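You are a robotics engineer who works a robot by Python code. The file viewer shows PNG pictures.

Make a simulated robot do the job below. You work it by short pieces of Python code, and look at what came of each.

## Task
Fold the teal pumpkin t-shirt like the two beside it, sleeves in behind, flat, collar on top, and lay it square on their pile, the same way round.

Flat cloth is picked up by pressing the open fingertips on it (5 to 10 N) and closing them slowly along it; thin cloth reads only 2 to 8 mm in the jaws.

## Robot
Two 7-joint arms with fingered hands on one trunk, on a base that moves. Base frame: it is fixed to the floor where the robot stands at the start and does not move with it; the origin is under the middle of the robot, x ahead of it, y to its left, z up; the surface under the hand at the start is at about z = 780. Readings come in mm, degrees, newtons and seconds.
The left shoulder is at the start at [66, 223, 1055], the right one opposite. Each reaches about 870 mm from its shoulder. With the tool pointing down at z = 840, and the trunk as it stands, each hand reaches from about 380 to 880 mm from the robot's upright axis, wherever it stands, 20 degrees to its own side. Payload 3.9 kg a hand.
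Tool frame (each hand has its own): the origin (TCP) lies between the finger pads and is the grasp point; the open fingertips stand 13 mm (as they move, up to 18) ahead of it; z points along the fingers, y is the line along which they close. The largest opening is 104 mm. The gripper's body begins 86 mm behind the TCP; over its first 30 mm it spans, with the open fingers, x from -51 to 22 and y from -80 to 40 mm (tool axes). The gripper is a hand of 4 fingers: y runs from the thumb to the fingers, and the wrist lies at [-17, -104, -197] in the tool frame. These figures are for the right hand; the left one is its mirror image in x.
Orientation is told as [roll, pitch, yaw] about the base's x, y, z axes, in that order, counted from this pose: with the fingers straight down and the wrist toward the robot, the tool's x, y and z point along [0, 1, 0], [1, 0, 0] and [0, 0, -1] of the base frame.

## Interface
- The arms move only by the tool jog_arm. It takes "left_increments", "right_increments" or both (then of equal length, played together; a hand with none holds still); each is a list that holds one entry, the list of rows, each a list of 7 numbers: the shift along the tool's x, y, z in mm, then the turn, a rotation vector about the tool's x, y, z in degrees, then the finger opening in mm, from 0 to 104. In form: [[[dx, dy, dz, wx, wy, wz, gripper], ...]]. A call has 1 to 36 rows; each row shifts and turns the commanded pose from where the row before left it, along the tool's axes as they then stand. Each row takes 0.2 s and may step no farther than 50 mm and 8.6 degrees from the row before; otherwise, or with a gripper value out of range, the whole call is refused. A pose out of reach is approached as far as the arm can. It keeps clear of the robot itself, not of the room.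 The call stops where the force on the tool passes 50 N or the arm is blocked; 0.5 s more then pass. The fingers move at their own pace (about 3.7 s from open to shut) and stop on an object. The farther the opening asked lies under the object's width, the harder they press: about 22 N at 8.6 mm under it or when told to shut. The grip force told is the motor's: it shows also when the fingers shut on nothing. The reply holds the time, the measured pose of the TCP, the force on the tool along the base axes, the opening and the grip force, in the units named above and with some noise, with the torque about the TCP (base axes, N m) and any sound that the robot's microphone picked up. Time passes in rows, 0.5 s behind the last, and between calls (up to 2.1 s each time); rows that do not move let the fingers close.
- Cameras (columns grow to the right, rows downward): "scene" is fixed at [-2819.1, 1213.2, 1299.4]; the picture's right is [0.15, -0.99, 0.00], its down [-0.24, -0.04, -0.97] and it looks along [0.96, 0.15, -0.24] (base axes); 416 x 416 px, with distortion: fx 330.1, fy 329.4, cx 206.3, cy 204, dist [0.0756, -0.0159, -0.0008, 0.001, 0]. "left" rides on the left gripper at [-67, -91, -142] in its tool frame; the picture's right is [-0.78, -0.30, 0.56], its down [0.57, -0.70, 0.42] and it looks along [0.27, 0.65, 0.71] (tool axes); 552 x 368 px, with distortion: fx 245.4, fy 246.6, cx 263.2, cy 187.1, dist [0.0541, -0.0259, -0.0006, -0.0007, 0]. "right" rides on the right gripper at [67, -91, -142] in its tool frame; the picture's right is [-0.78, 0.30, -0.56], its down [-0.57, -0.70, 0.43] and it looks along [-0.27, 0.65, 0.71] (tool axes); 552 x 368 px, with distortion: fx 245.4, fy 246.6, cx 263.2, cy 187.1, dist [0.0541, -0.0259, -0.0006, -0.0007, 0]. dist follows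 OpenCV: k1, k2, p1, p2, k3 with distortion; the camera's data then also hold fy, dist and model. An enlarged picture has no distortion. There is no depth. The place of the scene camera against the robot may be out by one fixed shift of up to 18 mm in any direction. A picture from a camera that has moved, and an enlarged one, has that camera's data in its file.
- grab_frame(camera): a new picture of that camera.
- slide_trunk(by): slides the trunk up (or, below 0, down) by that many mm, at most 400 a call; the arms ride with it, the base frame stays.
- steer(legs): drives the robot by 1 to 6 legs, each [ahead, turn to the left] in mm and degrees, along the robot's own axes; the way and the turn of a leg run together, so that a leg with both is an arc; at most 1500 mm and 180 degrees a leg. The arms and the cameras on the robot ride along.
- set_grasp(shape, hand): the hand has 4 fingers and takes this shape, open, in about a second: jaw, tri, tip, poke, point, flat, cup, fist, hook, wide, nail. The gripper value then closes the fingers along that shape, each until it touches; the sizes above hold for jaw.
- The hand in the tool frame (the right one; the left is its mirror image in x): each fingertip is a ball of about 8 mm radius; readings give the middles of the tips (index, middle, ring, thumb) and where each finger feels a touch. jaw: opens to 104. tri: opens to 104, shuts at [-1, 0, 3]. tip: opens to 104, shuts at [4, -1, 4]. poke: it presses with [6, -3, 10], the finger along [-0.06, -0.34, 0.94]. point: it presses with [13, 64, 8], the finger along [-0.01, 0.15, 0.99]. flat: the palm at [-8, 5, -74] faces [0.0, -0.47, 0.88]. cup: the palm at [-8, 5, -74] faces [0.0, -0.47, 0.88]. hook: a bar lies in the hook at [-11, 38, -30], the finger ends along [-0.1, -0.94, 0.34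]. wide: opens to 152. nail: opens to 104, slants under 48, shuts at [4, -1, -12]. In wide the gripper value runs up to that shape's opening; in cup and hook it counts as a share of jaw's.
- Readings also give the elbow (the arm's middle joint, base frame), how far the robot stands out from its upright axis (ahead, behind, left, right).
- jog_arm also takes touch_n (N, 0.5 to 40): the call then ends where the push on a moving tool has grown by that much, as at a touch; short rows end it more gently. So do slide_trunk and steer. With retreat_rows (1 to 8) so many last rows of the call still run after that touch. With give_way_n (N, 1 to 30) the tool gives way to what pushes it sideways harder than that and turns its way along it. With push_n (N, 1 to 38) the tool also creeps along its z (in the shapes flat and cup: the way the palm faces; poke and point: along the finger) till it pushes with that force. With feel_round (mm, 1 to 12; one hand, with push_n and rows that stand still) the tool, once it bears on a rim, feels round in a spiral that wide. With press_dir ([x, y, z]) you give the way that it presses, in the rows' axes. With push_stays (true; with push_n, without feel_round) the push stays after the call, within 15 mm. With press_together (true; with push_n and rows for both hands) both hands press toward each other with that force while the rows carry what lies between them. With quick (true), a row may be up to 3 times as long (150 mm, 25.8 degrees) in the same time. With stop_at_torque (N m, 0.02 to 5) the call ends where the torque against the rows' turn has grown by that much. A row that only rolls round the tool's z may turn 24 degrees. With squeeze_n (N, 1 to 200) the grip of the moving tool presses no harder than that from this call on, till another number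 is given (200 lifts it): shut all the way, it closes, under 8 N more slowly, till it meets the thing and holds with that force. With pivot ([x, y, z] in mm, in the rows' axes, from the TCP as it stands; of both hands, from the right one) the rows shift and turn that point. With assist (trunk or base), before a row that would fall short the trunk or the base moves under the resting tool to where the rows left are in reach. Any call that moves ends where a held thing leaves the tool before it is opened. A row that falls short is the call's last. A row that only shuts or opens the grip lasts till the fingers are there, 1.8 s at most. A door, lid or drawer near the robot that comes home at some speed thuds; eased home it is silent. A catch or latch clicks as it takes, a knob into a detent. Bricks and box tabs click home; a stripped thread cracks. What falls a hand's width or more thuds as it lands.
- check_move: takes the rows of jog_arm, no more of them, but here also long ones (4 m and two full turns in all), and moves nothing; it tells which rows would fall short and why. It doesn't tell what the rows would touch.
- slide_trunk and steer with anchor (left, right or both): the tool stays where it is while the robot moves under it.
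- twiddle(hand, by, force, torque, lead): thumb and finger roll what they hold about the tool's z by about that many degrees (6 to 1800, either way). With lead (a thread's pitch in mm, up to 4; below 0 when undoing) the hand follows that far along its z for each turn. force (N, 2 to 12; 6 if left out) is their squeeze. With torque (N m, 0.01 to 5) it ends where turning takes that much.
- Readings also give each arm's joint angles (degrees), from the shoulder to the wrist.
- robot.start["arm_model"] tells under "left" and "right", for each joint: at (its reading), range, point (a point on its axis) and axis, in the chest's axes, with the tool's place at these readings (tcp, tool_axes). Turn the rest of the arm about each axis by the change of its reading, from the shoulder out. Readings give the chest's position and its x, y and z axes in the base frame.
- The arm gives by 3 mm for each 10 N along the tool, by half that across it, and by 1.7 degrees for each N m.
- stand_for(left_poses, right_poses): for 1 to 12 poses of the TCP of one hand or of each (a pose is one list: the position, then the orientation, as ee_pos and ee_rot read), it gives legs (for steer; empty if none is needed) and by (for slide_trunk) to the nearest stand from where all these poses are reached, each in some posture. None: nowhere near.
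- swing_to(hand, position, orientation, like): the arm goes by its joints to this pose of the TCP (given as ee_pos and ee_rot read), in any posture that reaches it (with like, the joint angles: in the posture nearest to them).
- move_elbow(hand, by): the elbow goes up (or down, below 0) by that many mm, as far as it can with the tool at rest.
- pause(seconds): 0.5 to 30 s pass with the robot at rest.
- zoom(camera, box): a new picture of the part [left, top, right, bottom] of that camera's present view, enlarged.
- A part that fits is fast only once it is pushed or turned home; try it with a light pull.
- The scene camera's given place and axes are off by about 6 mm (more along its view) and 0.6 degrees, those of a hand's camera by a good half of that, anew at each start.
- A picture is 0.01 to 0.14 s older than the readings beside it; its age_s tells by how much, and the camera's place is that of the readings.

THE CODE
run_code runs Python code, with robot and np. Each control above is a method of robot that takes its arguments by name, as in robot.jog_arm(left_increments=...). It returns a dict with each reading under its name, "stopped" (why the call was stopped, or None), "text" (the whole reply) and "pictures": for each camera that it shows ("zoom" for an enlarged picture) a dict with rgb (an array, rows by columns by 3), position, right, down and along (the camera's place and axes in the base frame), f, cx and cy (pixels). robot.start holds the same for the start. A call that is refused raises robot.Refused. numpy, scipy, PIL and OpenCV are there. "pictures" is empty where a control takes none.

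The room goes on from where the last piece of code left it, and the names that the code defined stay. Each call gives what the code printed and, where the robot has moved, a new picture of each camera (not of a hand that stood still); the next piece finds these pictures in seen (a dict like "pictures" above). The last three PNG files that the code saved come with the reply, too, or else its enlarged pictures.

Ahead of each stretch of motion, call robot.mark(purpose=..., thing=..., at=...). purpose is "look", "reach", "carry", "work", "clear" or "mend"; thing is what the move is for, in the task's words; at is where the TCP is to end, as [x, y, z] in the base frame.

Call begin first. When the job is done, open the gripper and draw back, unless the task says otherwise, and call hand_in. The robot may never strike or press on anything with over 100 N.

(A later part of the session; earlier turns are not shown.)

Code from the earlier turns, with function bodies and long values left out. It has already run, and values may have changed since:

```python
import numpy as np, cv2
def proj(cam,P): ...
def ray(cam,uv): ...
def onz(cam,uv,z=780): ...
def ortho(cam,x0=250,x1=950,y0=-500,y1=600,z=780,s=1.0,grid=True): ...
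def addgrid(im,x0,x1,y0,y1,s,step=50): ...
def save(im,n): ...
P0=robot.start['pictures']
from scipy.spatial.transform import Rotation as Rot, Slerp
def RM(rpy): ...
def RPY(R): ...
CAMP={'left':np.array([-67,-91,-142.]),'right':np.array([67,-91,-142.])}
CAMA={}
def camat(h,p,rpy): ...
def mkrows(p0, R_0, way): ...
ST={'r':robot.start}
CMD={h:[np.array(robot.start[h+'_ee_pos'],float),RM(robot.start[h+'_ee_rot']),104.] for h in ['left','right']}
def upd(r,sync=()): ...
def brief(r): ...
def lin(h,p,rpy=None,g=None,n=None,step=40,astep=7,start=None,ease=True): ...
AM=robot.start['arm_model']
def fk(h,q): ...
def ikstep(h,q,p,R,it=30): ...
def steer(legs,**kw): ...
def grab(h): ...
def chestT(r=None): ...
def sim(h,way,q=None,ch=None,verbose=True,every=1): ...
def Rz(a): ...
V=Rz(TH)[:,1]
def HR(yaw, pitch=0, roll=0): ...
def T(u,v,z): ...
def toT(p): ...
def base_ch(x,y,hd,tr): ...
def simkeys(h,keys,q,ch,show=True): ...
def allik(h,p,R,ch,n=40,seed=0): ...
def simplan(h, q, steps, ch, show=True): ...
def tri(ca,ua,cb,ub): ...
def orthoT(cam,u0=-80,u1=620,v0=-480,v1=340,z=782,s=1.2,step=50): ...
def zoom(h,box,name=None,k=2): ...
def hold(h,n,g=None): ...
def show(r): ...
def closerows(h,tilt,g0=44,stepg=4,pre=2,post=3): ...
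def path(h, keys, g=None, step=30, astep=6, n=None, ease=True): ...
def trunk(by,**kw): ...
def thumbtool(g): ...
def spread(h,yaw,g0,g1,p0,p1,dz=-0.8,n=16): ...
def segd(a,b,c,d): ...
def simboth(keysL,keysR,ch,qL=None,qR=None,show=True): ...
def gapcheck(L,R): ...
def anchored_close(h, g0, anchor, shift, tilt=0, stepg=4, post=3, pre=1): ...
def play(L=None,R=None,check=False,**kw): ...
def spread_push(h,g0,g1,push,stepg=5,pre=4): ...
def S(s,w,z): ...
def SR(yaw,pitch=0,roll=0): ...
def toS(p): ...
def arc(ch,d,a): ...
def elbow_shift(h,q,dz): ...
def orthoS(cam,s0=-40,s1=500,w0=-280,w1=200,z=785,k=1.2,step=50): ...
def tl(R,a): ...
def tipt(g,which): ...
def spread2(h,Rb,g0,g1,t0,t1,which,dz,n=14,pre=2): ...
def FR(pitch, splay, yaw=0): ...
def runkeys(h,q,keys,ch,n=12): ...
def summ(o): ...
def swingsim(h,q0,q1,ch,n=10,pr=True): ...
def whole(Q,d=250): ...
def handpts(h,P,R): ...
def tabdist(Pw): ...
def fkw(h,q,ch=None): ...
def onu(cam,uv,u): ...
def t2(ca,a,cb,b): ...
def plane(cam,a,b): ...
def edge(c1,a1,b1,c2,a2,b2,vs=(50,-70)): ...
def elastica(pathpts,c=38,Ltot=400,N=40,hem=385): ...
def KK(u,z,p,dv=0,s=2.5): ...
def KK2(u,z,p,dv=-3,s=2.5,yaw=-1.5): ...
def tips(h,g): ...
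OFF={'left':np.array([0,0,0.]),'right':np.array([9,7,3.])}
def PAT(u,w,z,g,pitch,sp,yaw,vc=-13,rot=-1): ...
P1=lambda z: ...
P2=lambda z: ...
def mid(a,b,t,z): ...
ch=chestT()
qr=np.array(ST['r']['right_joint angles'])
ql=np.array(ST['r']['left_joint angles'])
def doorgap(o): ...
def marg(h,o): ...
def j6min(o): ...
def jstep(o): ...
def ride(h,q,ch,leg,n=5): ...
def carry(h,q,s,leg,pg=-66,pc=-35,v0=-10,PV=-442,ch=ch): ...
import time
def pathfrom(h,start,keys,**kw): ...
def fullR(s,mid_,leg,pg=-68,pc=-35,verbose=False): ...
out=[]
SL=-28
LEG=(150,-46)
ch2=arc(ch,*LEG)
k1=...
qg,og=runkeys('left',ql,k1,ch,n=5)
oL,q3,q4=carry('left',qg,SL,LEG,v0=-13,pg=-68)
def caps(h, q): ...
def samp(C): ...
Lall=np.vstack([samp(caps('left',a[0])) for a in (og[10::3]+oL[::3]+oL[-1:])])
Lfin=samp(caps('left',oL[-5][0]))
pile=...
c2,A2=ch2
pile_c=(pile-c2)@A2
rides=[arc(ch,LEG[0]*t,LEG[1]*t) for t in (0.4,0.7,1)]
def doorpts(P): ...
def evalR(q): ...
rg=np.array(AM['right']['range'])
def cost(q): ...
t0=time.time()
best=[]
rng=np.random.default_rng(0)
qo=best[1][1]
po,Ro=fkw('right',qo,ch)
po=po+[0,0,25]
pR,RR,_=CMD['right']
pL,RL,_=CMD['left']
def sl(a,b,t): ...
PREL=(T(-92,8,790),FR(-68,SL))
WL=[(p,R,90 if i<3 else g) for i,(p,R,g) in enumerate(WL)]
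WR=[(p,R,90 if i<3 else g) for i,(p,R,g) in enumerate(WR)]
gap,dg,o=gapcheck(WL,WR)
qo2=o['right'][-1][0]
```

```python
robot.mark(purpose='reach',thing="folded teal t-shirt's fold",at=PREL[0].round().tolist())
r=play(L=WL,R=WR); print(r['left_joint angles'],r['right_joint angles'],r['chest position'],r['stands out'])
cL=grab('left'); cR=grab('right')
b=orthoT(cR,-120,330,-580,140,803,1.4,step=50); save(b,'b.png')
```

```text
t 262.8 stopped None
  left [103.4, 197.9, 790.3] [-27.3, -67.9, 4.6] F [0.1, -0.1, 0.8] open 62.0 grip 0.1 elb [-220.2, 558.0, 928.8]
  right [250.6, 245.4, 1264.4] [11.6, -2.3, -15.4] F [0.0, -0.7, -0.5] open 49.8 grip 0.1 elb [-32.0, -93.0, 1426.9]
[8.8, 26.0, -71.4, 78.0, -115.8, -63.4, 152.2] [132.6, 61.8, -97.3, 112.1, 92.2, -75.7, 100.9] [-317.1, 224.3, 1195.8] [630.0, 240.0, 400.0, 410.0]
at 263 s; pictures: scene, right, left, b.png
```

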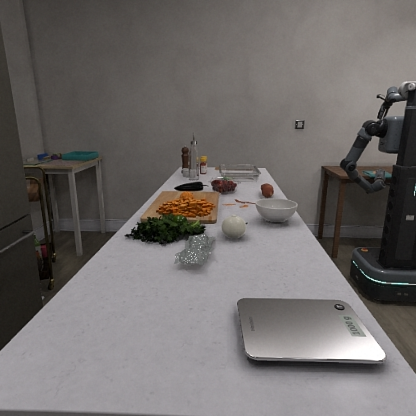

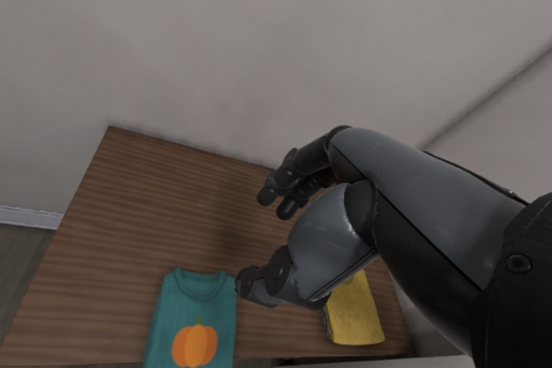

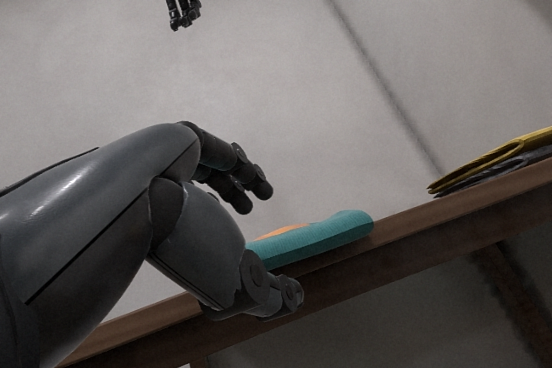

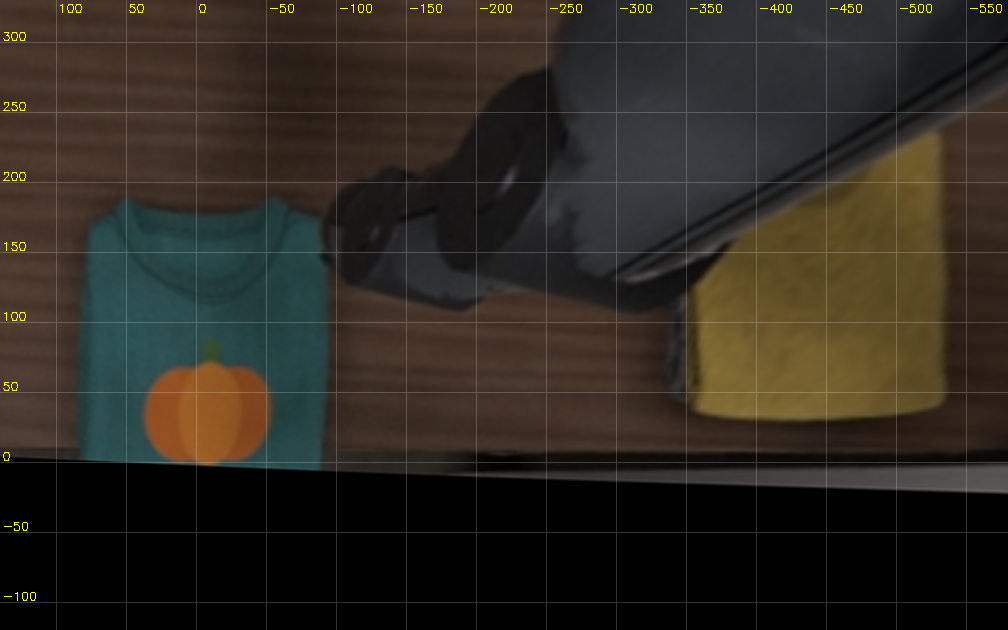

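```python
Za=zoom('left',[235,185,415,320],'za.png'); Zp=zoom('right',[300,255,420,360],'zp.png'); Zt=zoom('right',[130,255,260,368],'zt.png')
print(toT(Za['position']).round(),toT(Zp['position']).round())
```

```text
[-271.   15.  766.] [ -18.  109. 1413.]
at 263 s; pictures: za.png, zp.png, zt.png
```

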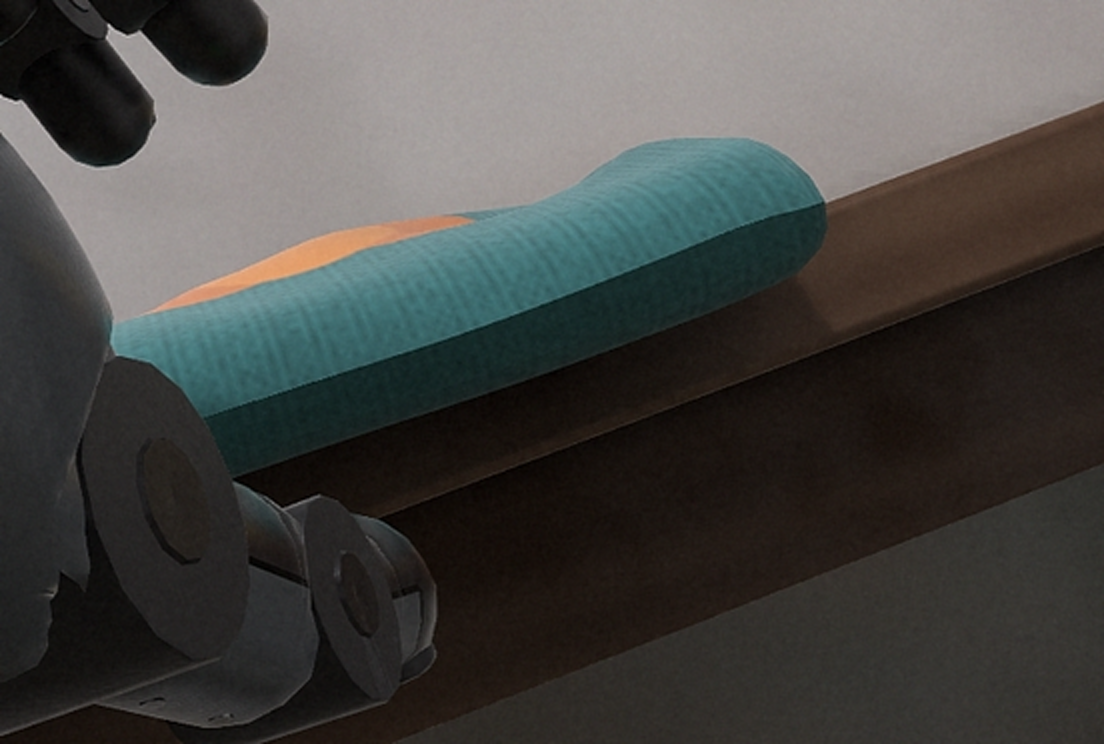

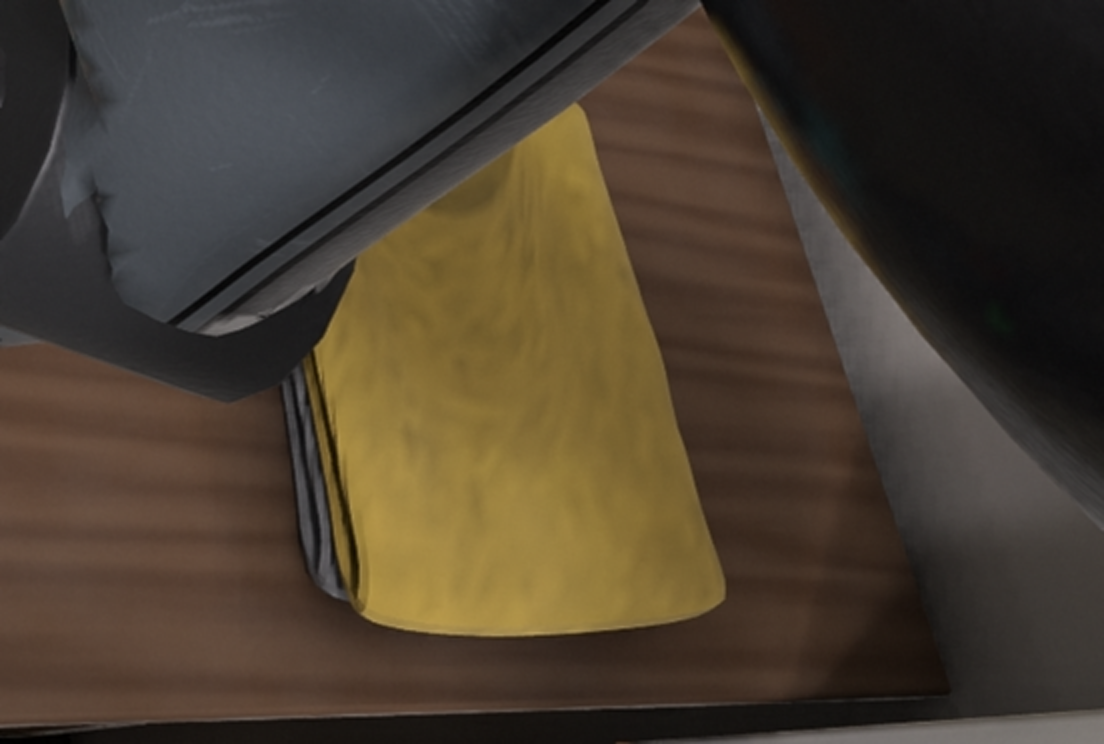

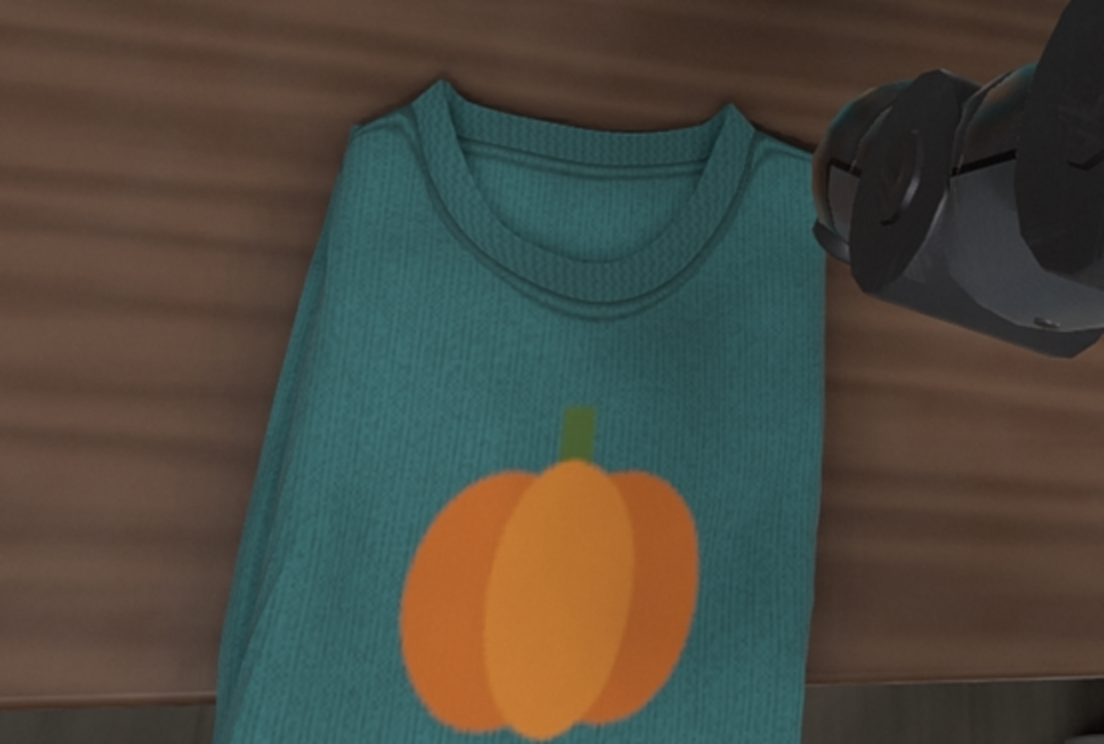

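```python
f=lambda P:[toT(p).round().tolist() for p in P]
print('fold crease',f(onu(Za,np.array([(210,415),(520,298),(826,203)])/2,-42)),'bottom',f(onu(Za,np.array([(240,474),(520,378),(790,277)])/2,-33)),'top',f(onu(Za,np.array([(130,318),(480,218),(700,138)])/2,-20)))
print('table top edge',f(onu(Za,np.array([(830,203),(1100,102)])/2,-2)))
print('R: table edge',f(onz(Zt,np.array([(10,700),(200,695),(830,682),(1090,678)])/2,780)),f(onz(Zp,np.array([(10,727),(940,693)])/2,780)))
print('R: teal',f(onz(Zt,np.array([(441,80),(731,103),(352,126),(216,720),(803,720),(824,280),(545,739),(580,408)])/2,802)))
print('R: yellow',f(onz(Zp,np.array([(360,612),(500,636),(724,600),(582,106),(320,345),(660,355)])/2,820)),'dark',f(onz(Zp,np.array([(310,580),(282,385),(335,598)])/2,785)))
```

```text
fold crease [[-42.0, 12.0, 778.0], [-42.0, -42.0, 779.0], [-42.0, -97.0, 776.0]] bottom [[-33.0, 10.0, 768.0], [-33.0, -39.0, 767.0], [-33.0, -89.0, 767.0]] top [[-20.0, 20.0, 800.0], [-20.0, -46.0, 796.0], [-20.0, -91.0, 796.0]]
table top edge [[-2.0, -117.0, 778.0], [-2.0, -178.0, 779.0]]
R: table edge [[12.0, 136.0, 780.0], [12.0, 87.0, 780.0], [10.0, -106.0, 780.0], [9.0, -202.0, 780.0]] [[8.0, -224.0, 780.0], [9.0, -662.0, 780.0]]
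R: teal [[189.0, 49.0, 802.0], [190.0, -57.0, 802.0], [171.0, 75.0, 802.0], [5.0, 82.0, 802.0], [-1.0, -90.0, 802.0], [130.0, -95.0, 802.0], [-3.0, -10.0, 802.0], [86.0, -11.0, 802.0]]
R: yellow [[36.0, -344.0, 820.0], [29.0, -403.0, 820.0], [39.0, -514.0, 820.0], [228.0, -514.0, 820.0], [123.0, -347.0, 820.0], [126.0, -518.0, 820.0]] dark [[50.0, -350.0, 785.0], [115.0, -353.0, 785.0], [44.0, -360.0, 785.0]]
at 263 s; pictures: none, as the robot has not moved
```

```python
G=(T(-12,-12,783),FR(-69,SL))
robot.mark(purpose='reach',thing="folded teal t-shirt's fold",at=G[0].round().tolist())
W=path('left',[(T(-60,-6,784),FR(-69,SL)),G],g=62,n=7)
r=play(L=W,touch_n=4)
if not r['stopped']:
    gs=[54,46,38,30,24,18,12,0,0,0,0]
    r=play(L=[(G[0]+[0,0,4*min(1,(i+1)/6)],G[1],g) for i,g in enumerate(gs)])
print(r['text'][:600]); Za=zoom('left',[215,150,455,320],'za.png'); Zt=zoom('right',[130,255,260,368],'zt.png')
```

```text
t 266.7 stopped None
  left [184.6, 186.1, 783.4] [-28.4, -69.1, 5.6] F [-0.3, 0.0, 0.5] open 62.0 grip 0.1 elb [-167.0, 521.0, 931.0]
  right [250.6, 245.3, 1264.5] [11.6, -2.3, -15.4] F [0.1, -0.9, -0.6] open 49.8 grip 0.0 elb [-32.0, -93.0, 1426.9]
t 270.5 stopped None
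  left [184.5, 185.7, 788.0] [-28.2, -69.2, 5.4] F [1.2, 0.0, 4.5] open 9.9 grip 22.4 elb [-167.2, 523.0, 931.0]
  right [250.3, 245.5, 1264.6] [11.6, -2.3, -15.4] F [0.1, -0.7, -0.5] open 49.8 grip 0.1 elb [-32.0, -93.0, 1426.9]
clock: 270.5
left_ee_pos: [184.5, 185.7, 788.0]
left_ee_rot: [-28.2, -69.2, 5.4]
left_contact_force: [1.2, 0.0, 4.5]
left_mean force: [0.59, 0.16, 3.07]
left_wrist_torque: [0.12, 0.05, 0.0]
left_opening: 9.9
left_grip_force: 22.4
left_shape: jaw
left_fingertips: [[-7.0, 12.0, 4.2], [10.4, 14.0, 3.9], [29.9, 10.8, 1.8], [-0.7, -4.4, -0.3]]
left_joint angles: [18.2, 18.6, -68.8, 64.3, -114.8, -61.4, 158.6]
left_elbow: [-167.2, 523.0, 931.0]
right_ee_pos: [250.3, 245.5, 1264.6]
right_ee_rot: [11.6, -2.3, -15.4]
right_contact_force: [0.1, -0.7, -0.5]
right_mean force: [0.11, -0.67, -0.53]
right_wr
at 271 s; pictures: scene, left, za.png, zt.png
```

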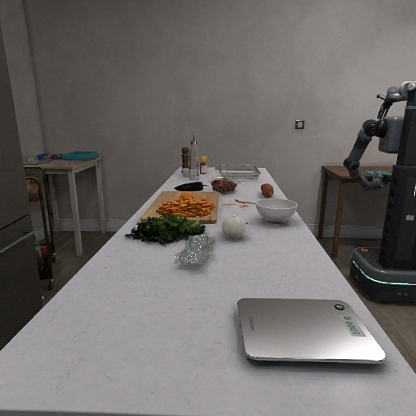

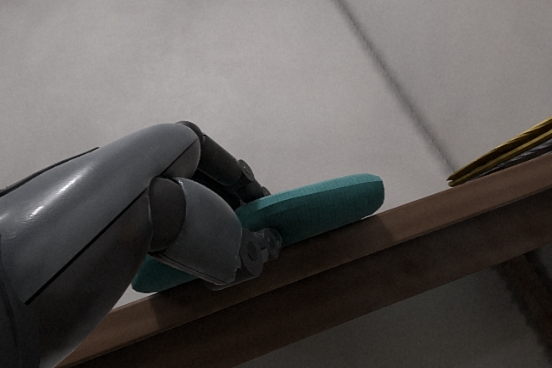

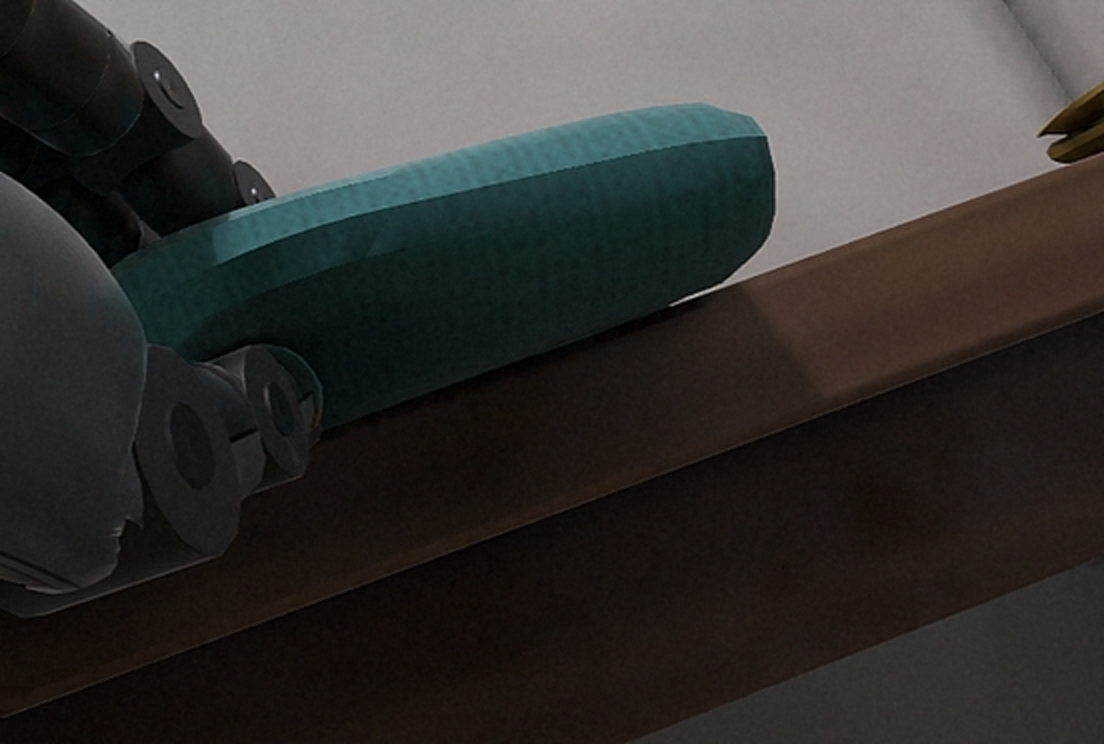

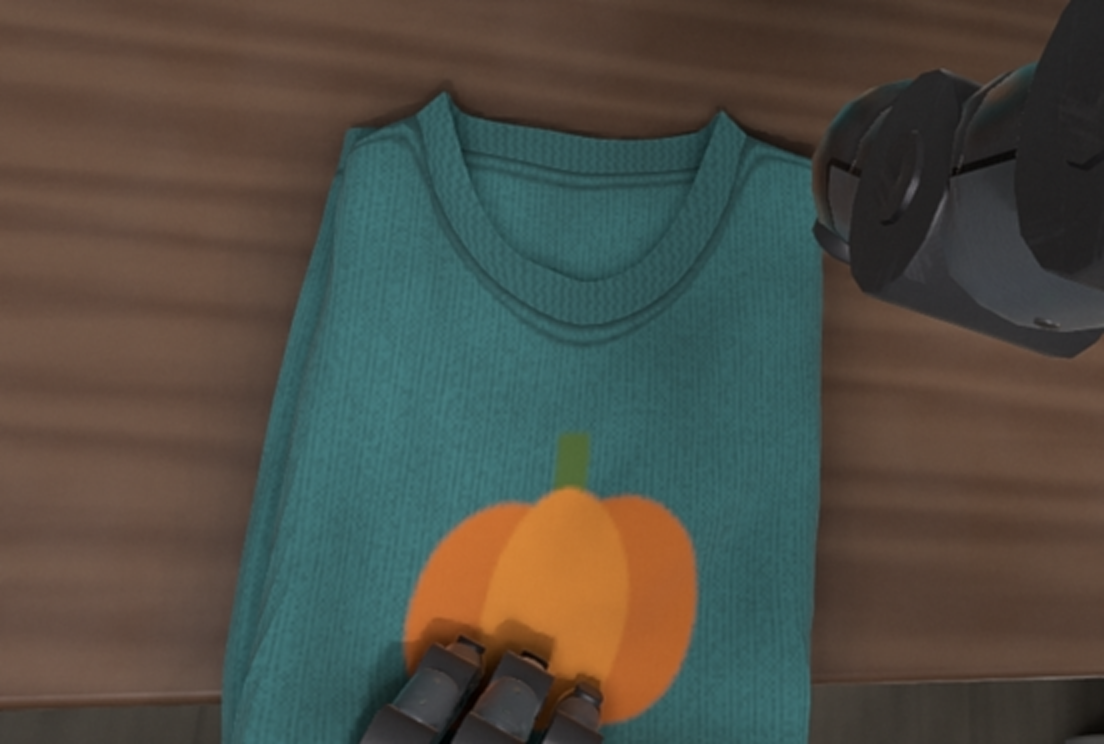

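```python
W=path('left',[(T(0,-12,835),FR(-60,SL)),(T(40,-12,900),FR(-45,SL)),(T(85,-12,965),FR(-37,SL)),(T(115,-12,1035),FR(-35,SL))],g=0,n=20)
gap,dg,o=gapcheck(W,hold('right',1)); print(summ(o['left']))
rc=play(L=W,check=True)
if 'every row' in rc['text'] and gap>30:
    robot.mark(purpose='carry',thing="folded teal t-shirt",at=W[-1][0].round().tolist())
    r=play(L=W); print(r['left_joint angles'])
    Zs=zoom('scene',[340,115,416,191],'zs.png'); Zt=zoom('right',[110,230,280,368],'zt.png')
```

```text
left err 0 q [ 34.  21. -48. 106. -15. -52.  78.] elb [-85. 534. 979.] ymin 528 zmin 924
right err 0 q [133.  62. -97. 112.  92. -76. 101.] elb [ -33.  -92. 1427.] ymin -92 zmin 1427
arm gap 89  door gap 222
err 0 j1 11 j2min 19 j4 68..106 j6 -58..-32 j7 78..156 elb y 528..552 z 924
every row is in reach
left fingertips at the last pose, as now bent (base frame): [[321.0, 190.0, 1041.0], [327.0, 207.0, 1035.0], [325.0, 226.0, 1029.0], [307.0, 197.0, 1032.0]]
t 275.1 stopped None
  left [311.0, 197.8, 1034.2] [-28.3, -35.0, 5.4] F [-0.3, -0.1, 0.2] open 6.9 grip 22.0 elb [-86.1, 532.0, 977.0]
  right [250.9, 245.4, 1264.3] [11.6, -2.3, -15.4] F [0.2, -0.4, -0.6] open 49.8 grip 0.1 elb [-32.1, -93.0, 1425.9]
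[33.7, 20.6, -48.0, 106.0, -14.8, -51.9, 77.3]
at 276 s; pictures: scene, left, zs.png, zt.png
```

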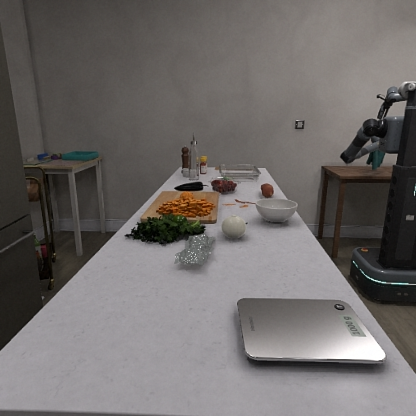

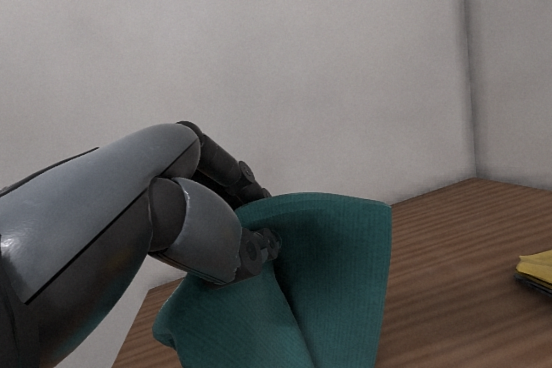

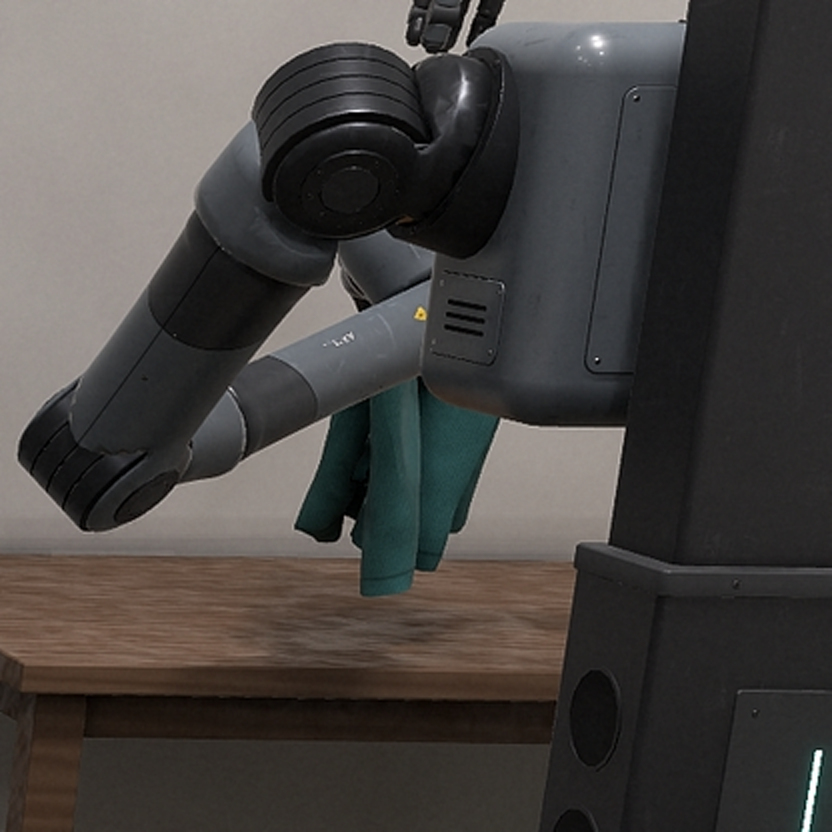

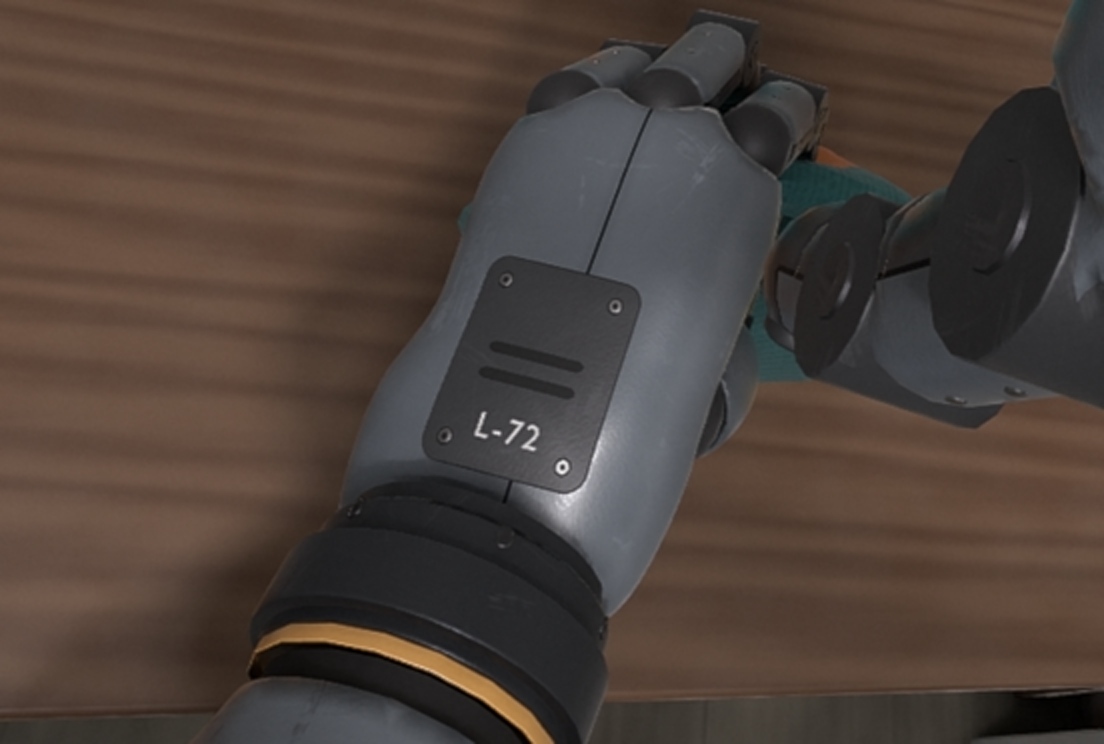

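```python
Za=zoom('left',[140,170,420,368],'za.png'); Zs=zoom('scene',[358,142,398,182],'zs.png')
cR=grab('right'); save(cv2.resize(cR['rgb'],None,fx=2,fy=2,interpolation=cv2.INTER_CUBIC),'r.png')
print(ST['r']['left_fingertips'])
```

```text
[[-7.5, 11.2, 4.8], [10.8, 12.0, 2.7], [30.4, 2.7, -1.0], [-1.0, -4.8, -0.4]]
at 276 s; pictures: za.png, zs.png, r.png
```

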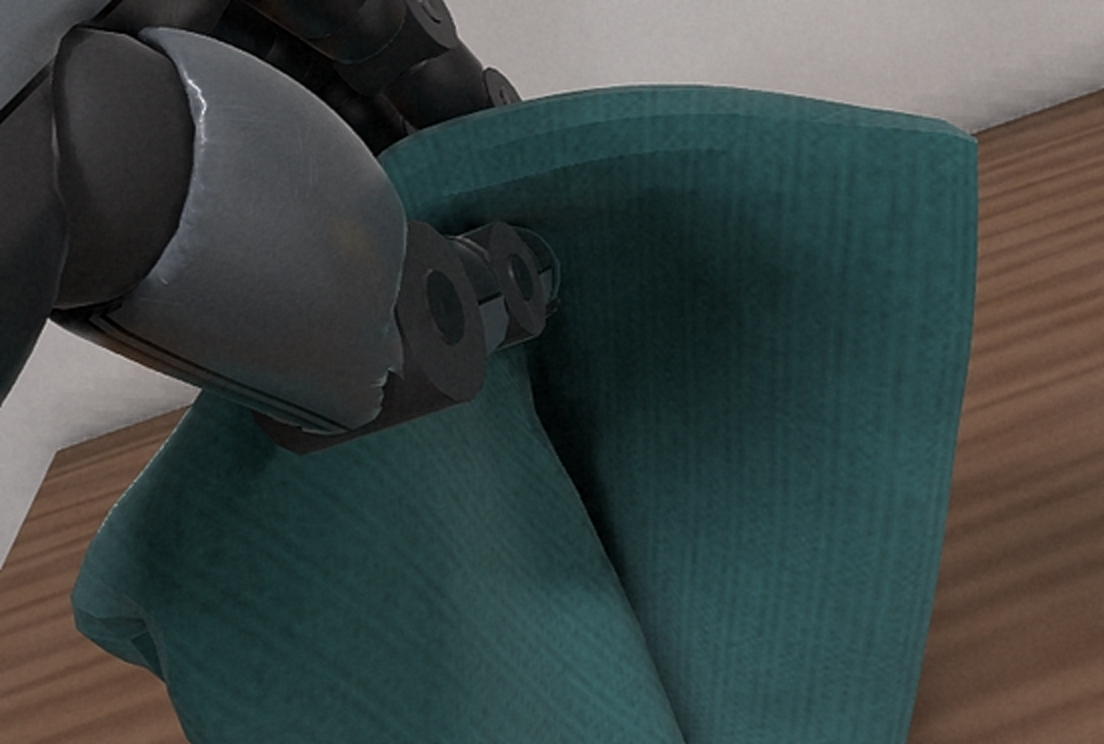

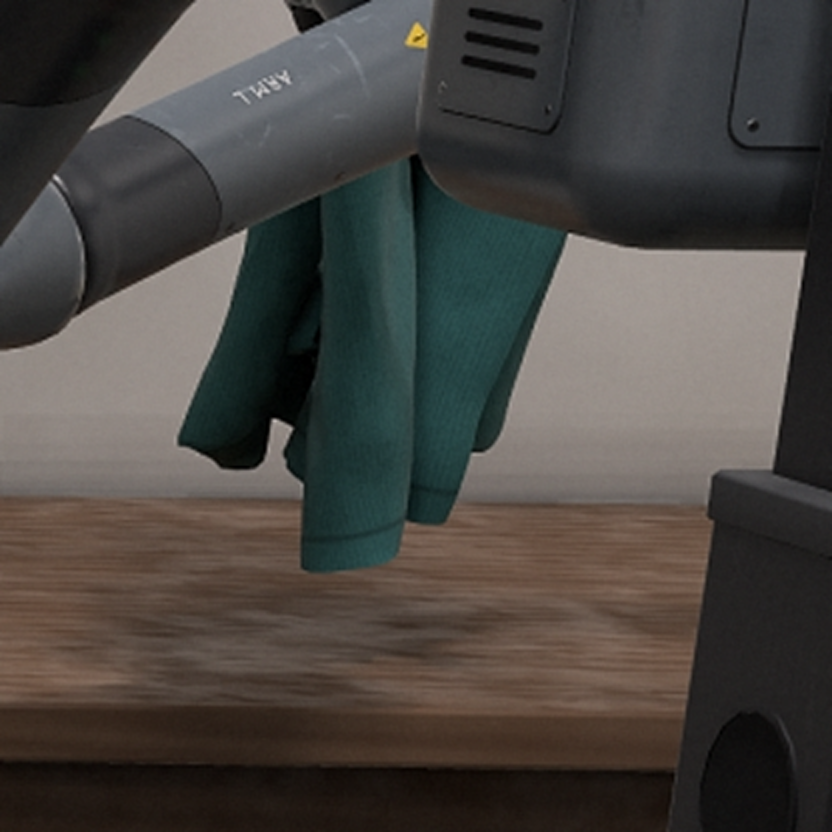

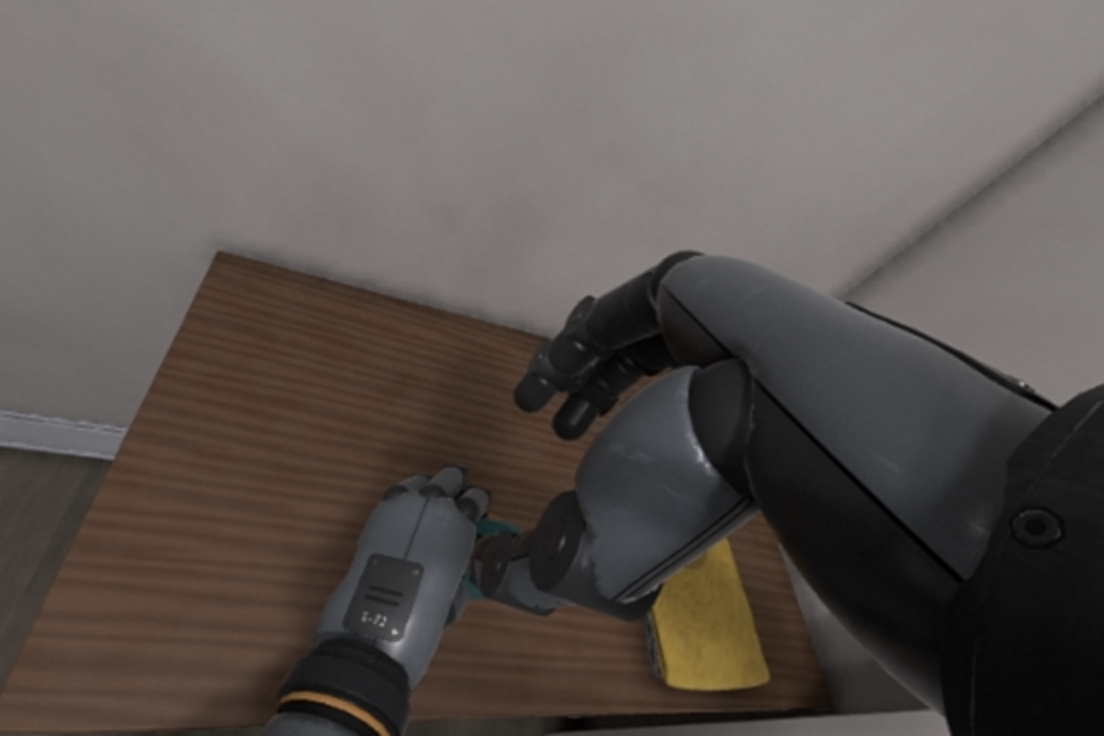

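```python
ch=chestT()
def doorS(o,h='right'):
    P=[]
    for a in o:
        pts=a[2]; t=np.linspace(0,1,7)[:,None]
        P.append(np.c_[pts[1]+(pts[3]-pts[1])*t,np.full(7,65)]); P.append(np.c_[pts[3]+(pts[5]-pts[3])*t,np.full(7,52)])
    return doorpts(np.vstack(P))
def side(h): return 1 if h=='left' else -1
def KP(h,u,vc,z,p,s,w): return (T(u+OFF[h][0],vc+side(h)*w+OFF[h][1],z+OFF[h][2]),FR(p,s))
def carry2(h,q,s,legs,pg,pc,w,dz=0,v0=-12,PV=-440,c0=None):
    c0=c0 or (ch[0]+[0,0,dz],ch[1])
    q2,o1=runkeys(h,q,[KP(h,20,v0,870,(pg+pc)/2,s,w),KP(h,85,v0,965,pc,s,w),KP(h,110,v0,1030,pc,s,w)],c0,n=3)
    o2=[]; c1=c0
    for leg in legs: o2+=ride(h,q2,c1,leg,n=3); c1=arc(c1,*leg)
    q3,o3=runkeys(h,q2,[KP(h,200,PV,1025,pc,s,w)],c1,n=8)
    q4,o4=runkeys(h,q3,[KP(h,155,PV,970,pc,s,w),KP(h,85,PV,900,(pg+pc)/2,s,w),KP(h,50,PV,855,pg,s,w),KP(h,0,PV,850,pg,s,w)],c1,n=3)
    return o1+o2+o3+o4,q3,q4,c1
def fam(h,p,R,c0,n=30):
    S=allik(h,p,R,c0,n=n); out=[]
    for q,e in S:
        rg=np.array(AM[h]['range'])
        if np.minimum(q-rg[:,0],rg[:,1]-q).min()<8: continue
        if all(np.abs(q-q_).max()>25 for q_,_ in out): out.append((q,e))
    return out
t0=time.time(); RES=[]
for dz in (0,-120):
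  c0=(ch[0]+[0,0,dz],ch[1])
  for s in (-5,-22):
    for pg,pc in ((-50,-25),):
      F=fam('right',*KP('right',-12,-12,785,pg,s,48),c0)
      for q,e in F:
        for legs in ([(130,-25)],[(130,-40)]):
            o,q3,q4,c1=carry2('right',q,s,legs,pg,pc,48,dz)
            if max(a[1] for a in o)<2: RES.append((round(doorS(o)),round(marg('right',o)),round(j6min(o)),round(jstep(o)),dz,s,pg,legs,q.round(),q3.round(),q4.round()))
RES.sort(key=lambda x:-x[0]); print(time.time()-t0,len(RES))
for x in RES[:30]: print(x[:8],*[a.astype(int).tolist() for a in x[8:]])
```

```text
3.079155683517456 26
(27, 29, 0, 13, 0, -22, -50, [(130, -25)]) [0, 25, -54, 89, -82, -69, 98] [35, 25, -14, 92, 13, -56, 1] [-16, 21, -7, 105, 5, 2, 0]
(27, 29, 0, 13, 0, -22, -50, [(130, -40)]) [0, 25, -54, 89, -82, -69, 98] [51, 11, -28, 74, 12, -49, 3] [-1, 16, -22, 95, -4, 1, 5]
(27, 0, 11, 27, 0, -22, -50, [(130, -25)]) [-25, -8, -18, 90, -134, -34, 112] [38, -1, 9, 90, 0, -60, -26] [-16, 15, 1, 113, 56, -11, -54]
(27, 0, 10, 27, 0, -22, -50, [(130, -40)]) [-25, -8, -18, 90, -134, -34, 112] [49, -11, -2, 71, -2, -52, -21] [-3, 12, -16, 104, 42, -10, -44]
(27, 0, 31, 25, -120, -22, -50, [(130, -25)]) [-26, -5, -29, 109, -104, -36, 77] [54, -4, 18, 89, -4, -74, -29] [-2, -17, 21, 129, 41, -48, -61]
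(27, 0, 31, 25, -120, -22, -50, [(130, -40)]) [-26, -5, -29, 109, -104, -36, 77] [63, -13, 7, 71, -3, -64, -23] [1, -14, 0, 119, 33, -41, -55]
(27, 14, 19, 12, -120, -22, -50, [(130, -25)]) [5, 33, -57, 111, -69, -77, 80] [47, 26, -9, 93, 18, -70, -3] [-15, 22, -1, 125, 17, -19, -8]
(27, 14, 19, 12, -120, -22, -50, [(130, -40)]) [5, 33, -57, 111, -69, -77, 80] [62, 12, -23, 76, 18, -61, 1] [2, 21, -20, 114, 6, -19, 1]
(8, 21, 0, 15, 0, -22, -50, [(130, -40)]) [28, 37, -88, 92, -53, -95, 109] [66, 34, -64, 77, 23, -39, 37] [-2, 9, -12, 87, -55, 13, 49]
(0, 21, 3, 20, 0, -22, -50, [(130, -25)]) [28, 37, -88, 92, -53, -95, 109] [51, 59, -54, 94, 21, -41, 41] [-14, 8, 6, 95, -59, 18, 54]
(-15, 12, 12, 13, -120, -22, -50, [(130, -40)]) [41, 47, -93, 115, -42, -104, 100] [77, 38, -60, 80, 38, -47, 28] [7, 38, -28, 107, -38, -12, 61]
(-23, 12, 7, 16, -120, -22, -50, [(130, -25)]) [41, 47, -93, 115, -42, -104, 100] [62, 63, -50, 97, 38, -50, 32] [-15, 41, -6, 113, -47, -7, 71]
(-26, 27, 14, 25, 0, -5, -50, [(130, -25)]) [-13, 24, -38, 94, -98, -42, 115] [37, 26, -6, 88, 35, -59, -8] [-13, 33, 4, 108, 101, -20, -70]
(-26, 27, 2, 28, 0, -5, -50, [(130, -40)]) [-13, 24, -38, 94, -98, -42, 115] [54, 12, -21, 71, 36, -52, -8] [8, 38, -23, 101, 99, -10, -64]
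(-26, 13, 9, 14, -120, -5, -50, [(130, -25)]) [3, 46, -56, 118, -64, -64, 96] [50, 44, -17, 90, 49, -62, 6] [-15, 49, -1, 122, 53, -9, -9]
(-26, 16, 34, 17, -120, -5, -50, [(130, -25)]) [-23, 12, -30, 115, -84, -29, 81] [53, 13, 11, 86, 25, -78, -16] [-1, -1, 25, 124, 60, -57, -51]
(-26, 16, 34, 17, -120, -5, -50, [(130, -40)]) [-23, 12, -30, 115, -84, -29, 81] [65, 3, -2, 68, 27, -68, -14] [6, 2, 3, 115, 54, -49, -46]
(-28, 13, 12, 14, -120, -5, -50, [(130, -40)]) [3, 46, -56, 118, -64, -64, 96] [68, 26, -32, 73, 50, -55, 4] [9, 43, -24, 114, 42, -12, -1]
(-34, 19, 0, 24, 0, -5, -50, [(130, -25)]) [57, 43, -124, 100, -36, -98, 140] [88, 70, -107, 87, 15, -6, 88] [-12, 29, -3, 90, -38, 23, 61]
(-34, 19, 1, 18, 0, -5, -50, [(130, -40)]) [57, 43, -124, 100, -36, -98, 140] [95, 42, -111, 71, 28, -2, 83] [7, 30, -26, 84, -28, 17, 54]
(-34, 23, 3, 15, 0, -5, -50, [(130, -25)]) [17, 46, -77, 96, -67, -73, 120] [54, 63, -54, 92, 50, -30, 29] [-12, 41, -14, 98, 0, 14, 32]
(-34, 23, 2, 15, 0, -5, -50, [(130, -40)]) [17, 46, -77, 96, -67, -73, 120] [70, 38, -64, 75, 55, -30, 21] [9, 38, -35, 91, 7, 10, 26]
(-42, 7, 0, 29, -120, -5, -50, [(130, -25)]) [66, 57, -120, 122, -36, -98, 129] [102, 75, -104, 94, 73, -19, 37] [-14, 50, -4, 108, -32, 9, 75]
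(-42, 10, 3, 16, -120, -5, -50, [(130, -40)]) [28, 58, -81, 120, -53, -81, 109] [78, 39, -56, 75, 64, -42, 15] [12, 49, -31, 109, 11, -3, 33]
(-43, 7, 0, 19, -120, -5, -50, [(130, -40)]) [66, 57, -120, 122, -36, -98, 129] [105, 46, -101, 77, 87, -17, 27] [13, 49, -32, 104, -16, 2, 61]
(-45, 10, 1, 16, -120, -5, -50, [(130, -25)]) [28, 58, -81, 120, -53, -81, 109] [63, 66, -47, 92, 63, -43, 20] [-15, 54, -7, 115, 4, 2, 41]
at 276 s; pictures: none, as the robot has not moved
```

```python
ql=np.array(ST['r']['left_joint angles']); qr=np.array(ST['r']['right_joint angles'])
def keys2(h,x):
    s=x['sL'] if h=='left' else x['sR']; w=x['w']; v0=x['v0']; pg=x['pg']; pc=x['pc']; PV=-440
    bk=lambda d,k:(k[0]-d*np.r_[k[1][:2,2]/np.linalg.norm(k[1][:2,2]),0],k[1])
    g=KP(h,-12,v0,785,pg,s,w); e=KP(h,50,PV,855,pg,s,w)
    return [bk(70,g),g,KP(h,20,v0,870,(2*pg+pc)/3,s,w),KP(h,85,v0,965,pc,s,w),KP(h,120,v0-20,1025,pc,s,w),KP(h,190,PV,1020,pc,s,w),KP(h,150,PV,965,pc,s,w),KP(h,85,PV,900,(2*pg+pc)/3,s,w),e,bk(70,e)]
def capsq(h,q):
    p,R,pts,_=fk(h,q); cam=p+R@CAMP[h]
    return samp([(pts[1],pts[3],62),(pts[3],pts[5],50),(pts[5],p+R@[0,-10,-80],46),(p+R@[0,0,-80],p,32),(cam,cam,20)])
def bodygap(S): # chest box ahead 150, half width 130, down to -190; column behind
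    S=S[5:]; d1=np.sqrt(np.maximum(S[:,0]-150,0)**2+np.maximum(np.abs(S[:,1])-125,0)**2+np.maximum(-190-S[:,2],0)**2)
    d2=np.sqrt(np.maximum(S[:,0]-30,0)**2+np.maximum(np.abs(S[:,1])-100,0)**2); return (np.minimum(d1,d2)-S[:,3]).min()
def evalx(x,verbose=False):
    c1=arc(ch,x['d'],x['th']); c1=(c1[0]+[0,0,x['dz']],c1[1]); v0=x['v0']
    q,o0=runkeys('left',ql,[(T(160,v0,1020),FR(-35,SL)),(T(40,v0,900),FR(-45,SL)),(T(-12,v0,790),FR(-66,SL)),(T(-75,v0+30,785),FR(-66,SL))],c1,n=3)
    _,oL_=runkeys('left',q,keys2('left',x),c1,n=3)
    kR=keys2('right',x); c,A=c1
    q0,e=ikstep('right',np.array([x['j1'],25,-50,100,-75,-65,90.]),A.T@(kR[0][0]-c),A.T@kR[0][1],it=60)
    _,oR_=runkeys('right',q0,kR,c1,n=3)
    SLs=[capsq('left',a[0]) for a in oL_[2::3]]; SRs=[capsq('right',a[0]) for a in oR_[2::3]]
    ag=min((np.linalg.norm(a[:,None,:3]-b[None,:,:3],axis=2)-a[:,None,3]-b[None,:,3]).min() for a,b in zip(SLs,SRs))
    bg=min(bodygap(S) for S in SLs+SRs)
    res=dict(err=max(a[1] for a in o0+oL_+oR_),mL=marg('left',o0+oL_),mR=marg('right',oR_),j6L=j6min(o0+oL_),j6R=j6min(oR_),door=doorS(oR_),ag=ag,bg=bg,j4=min(a[0][3] for a in oL_+oR_),step=max(jstep(oL_),jstep(oR_)))
    if verbose:
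        for a,b in zip(oL_[2::3],oR_[2::3]): print(a[0].round(),b[0].round(),'Relb',toT(b[2][3]).round(),'Rwr',toT(b[2][5]).round(),'Lelb',toT(a[2][3]).round())
    return res,q0
def costx(x):
    r_,_=evalx(x)
    return 5*min(r_['err'],60)+4*max(0,14-r_['mL'])+4*max(0,14-r_['mR'])+2*max(0,22-r_['j6L'])+2*max(0,22-r_['j6R'])+2*max(0,60-r_['door'])+4*max(0,12-r_['ag'])+2*max(0,25-r_['bg'])+2*max(0,40-r_['j4'])+0.02*abs(x['dz'])+0.5*max(0,r_['step']-20)
B=dict(d=(0,170),th=(-45,-15),dz=(-200,0),v0=(-225,-120),sL=(-62,-35),sR=(-40,-10),w=(42,52),pg=(-68,-50),pc=(-42,-20),j1=(-30,50))
x=dict(d=80,th=-33,dz=-100,v0=-210,sL=-55,sR=-28,w=48,pg=-60,pc=-32,j1=0); fx=costx(x); print(fx,evalx(x)[0])
t0=time.time(); rng=np.random.default_rng(0); n=0
while time.time()-t0<40:
    y={k:float(np.clip(v+(rng.random()<0.4)*rng.normal(0,0.15)*(B[k][1]-B[k][0]),*B[k])) for k,v in x.items()}; fy=costx(y); n+=1
    if fy<fx: x,fx=y,fy
print(n,fx,{k:round(v) for k,v in x.items()}); r_,q0=evalx(x,True); print({k:round(v) for k,v in r_.items()})
```

```text
111.44165910514018 {'err': np.float64(0.093072806844694), 'mL': np.float64(10.428609817317096), 'mR': np.float64(24.50481274006097), 'j6L': np.float64(50.59602831278837), 'j6R': np.float64(2.18303287905495), 'door': np.float64(47.61581920194705), 'ag': np.float64(4.42789037445273), 'bg': np.float64(67.22242909300076), 'j4': np.float64(70.52808988209743), 'step': np.float64(18.50371835995888)}
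655 63.03004924673409 {'d': 23, 'th': -38, 'dz': -88, 'v0': -188, 'sL': -49, 'sR': -30, 'w': 52, 'pg': -58, 'pc': -39, 'j1': -30}
[ -1.  57. -64. 108. -94. -74. 157.] [  5.  20. -59.  94. -96. -48.  96.] Relb [-581. -241.  829.] Rwr [-267. -109.  795.] Lelb [-146.  372.  928.]
[  7.  51. -62. 101. -89. -68. 155.] [ 14.  17. -55.  84. -94. -44. 100.] Relb [-533. -254.  835.] Rwr [-210. -148.  795.] Lelb [-132.  331.  906.]
[  6.  60. -54. 117. -73. -61. 147.] [ 14.   7. -48.  94. -70. -38.  64.] Relb [-503. -219.  830.] Rwr [-176. -148.  903.] Lelb [-113.  356.  943.]
[ 11.  71. -41. 128. -38. -54. 137.] [ 33.  -5. -42.  91. -36. -55.  27.] Relb [-395. -211.  875.] Rwr [ -99. -148. 1041.] Lelb [ -82.  368. 1003.]
[ 21.  73. -38. 127. -24. -53. 130.] [ 45.  -7. -35.  85. -29. -57.  23.] Relb [-351. -220.  915.] Rwr [ -64. -168. 1101.] Lelb [ -58.  348. 1024.]
[ 57.  33. -55.  75. -24. -47. 125.] [ 66.   5. -23.  45.  -6. -27.  15.] Relb [-314. -294. 1013.] Rwr [   6. -401. 1096.] Lelb [-28. 108. 997.]
[ 51.  31. -57.  77. -32. -50. 130.] [ 53.   7. -23.  59. -10. -28.  15.] Relb [-355. -300.  954.] Rwr [ -34. -401. 1041.] Lelb [-42. 114. 967.]
[ 46.  26. -66.  73. -55. -58. 141.] [ 31.  -0. -10.  69. -33.  -8.  21.] Relb [-412. -245.  873.] Rwr [-111. -401.  933.] Lelb [-66. 112. 935.]
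[ 44.  22. -71.  67. -65. -63. 147.] [ 23.  -9.  -0.  69. -38.   8.  16.] Relb [-426. -198.  854.] Rwr [-148. -401.  865.] Lelb [-84. 102. 920.]
[ 37.  30. -72.  84. -66. -69. 141.] [  9.  -6.  -9.  86. -41.   3.  21.] Relb [-489. -170.  827.] Rwr [-205. -361.  865.] Lelb [-81. 156. 906.]
{'err': 0, 'mL': 15, 'mR': 14, 'j6L': 47, 'j6R': 3, 'door': 59, 'ag': 7, 'bg': 34, 'j4': 45, 'step': 20}
at 276 s; pictures: none, as the robot has not moved
```

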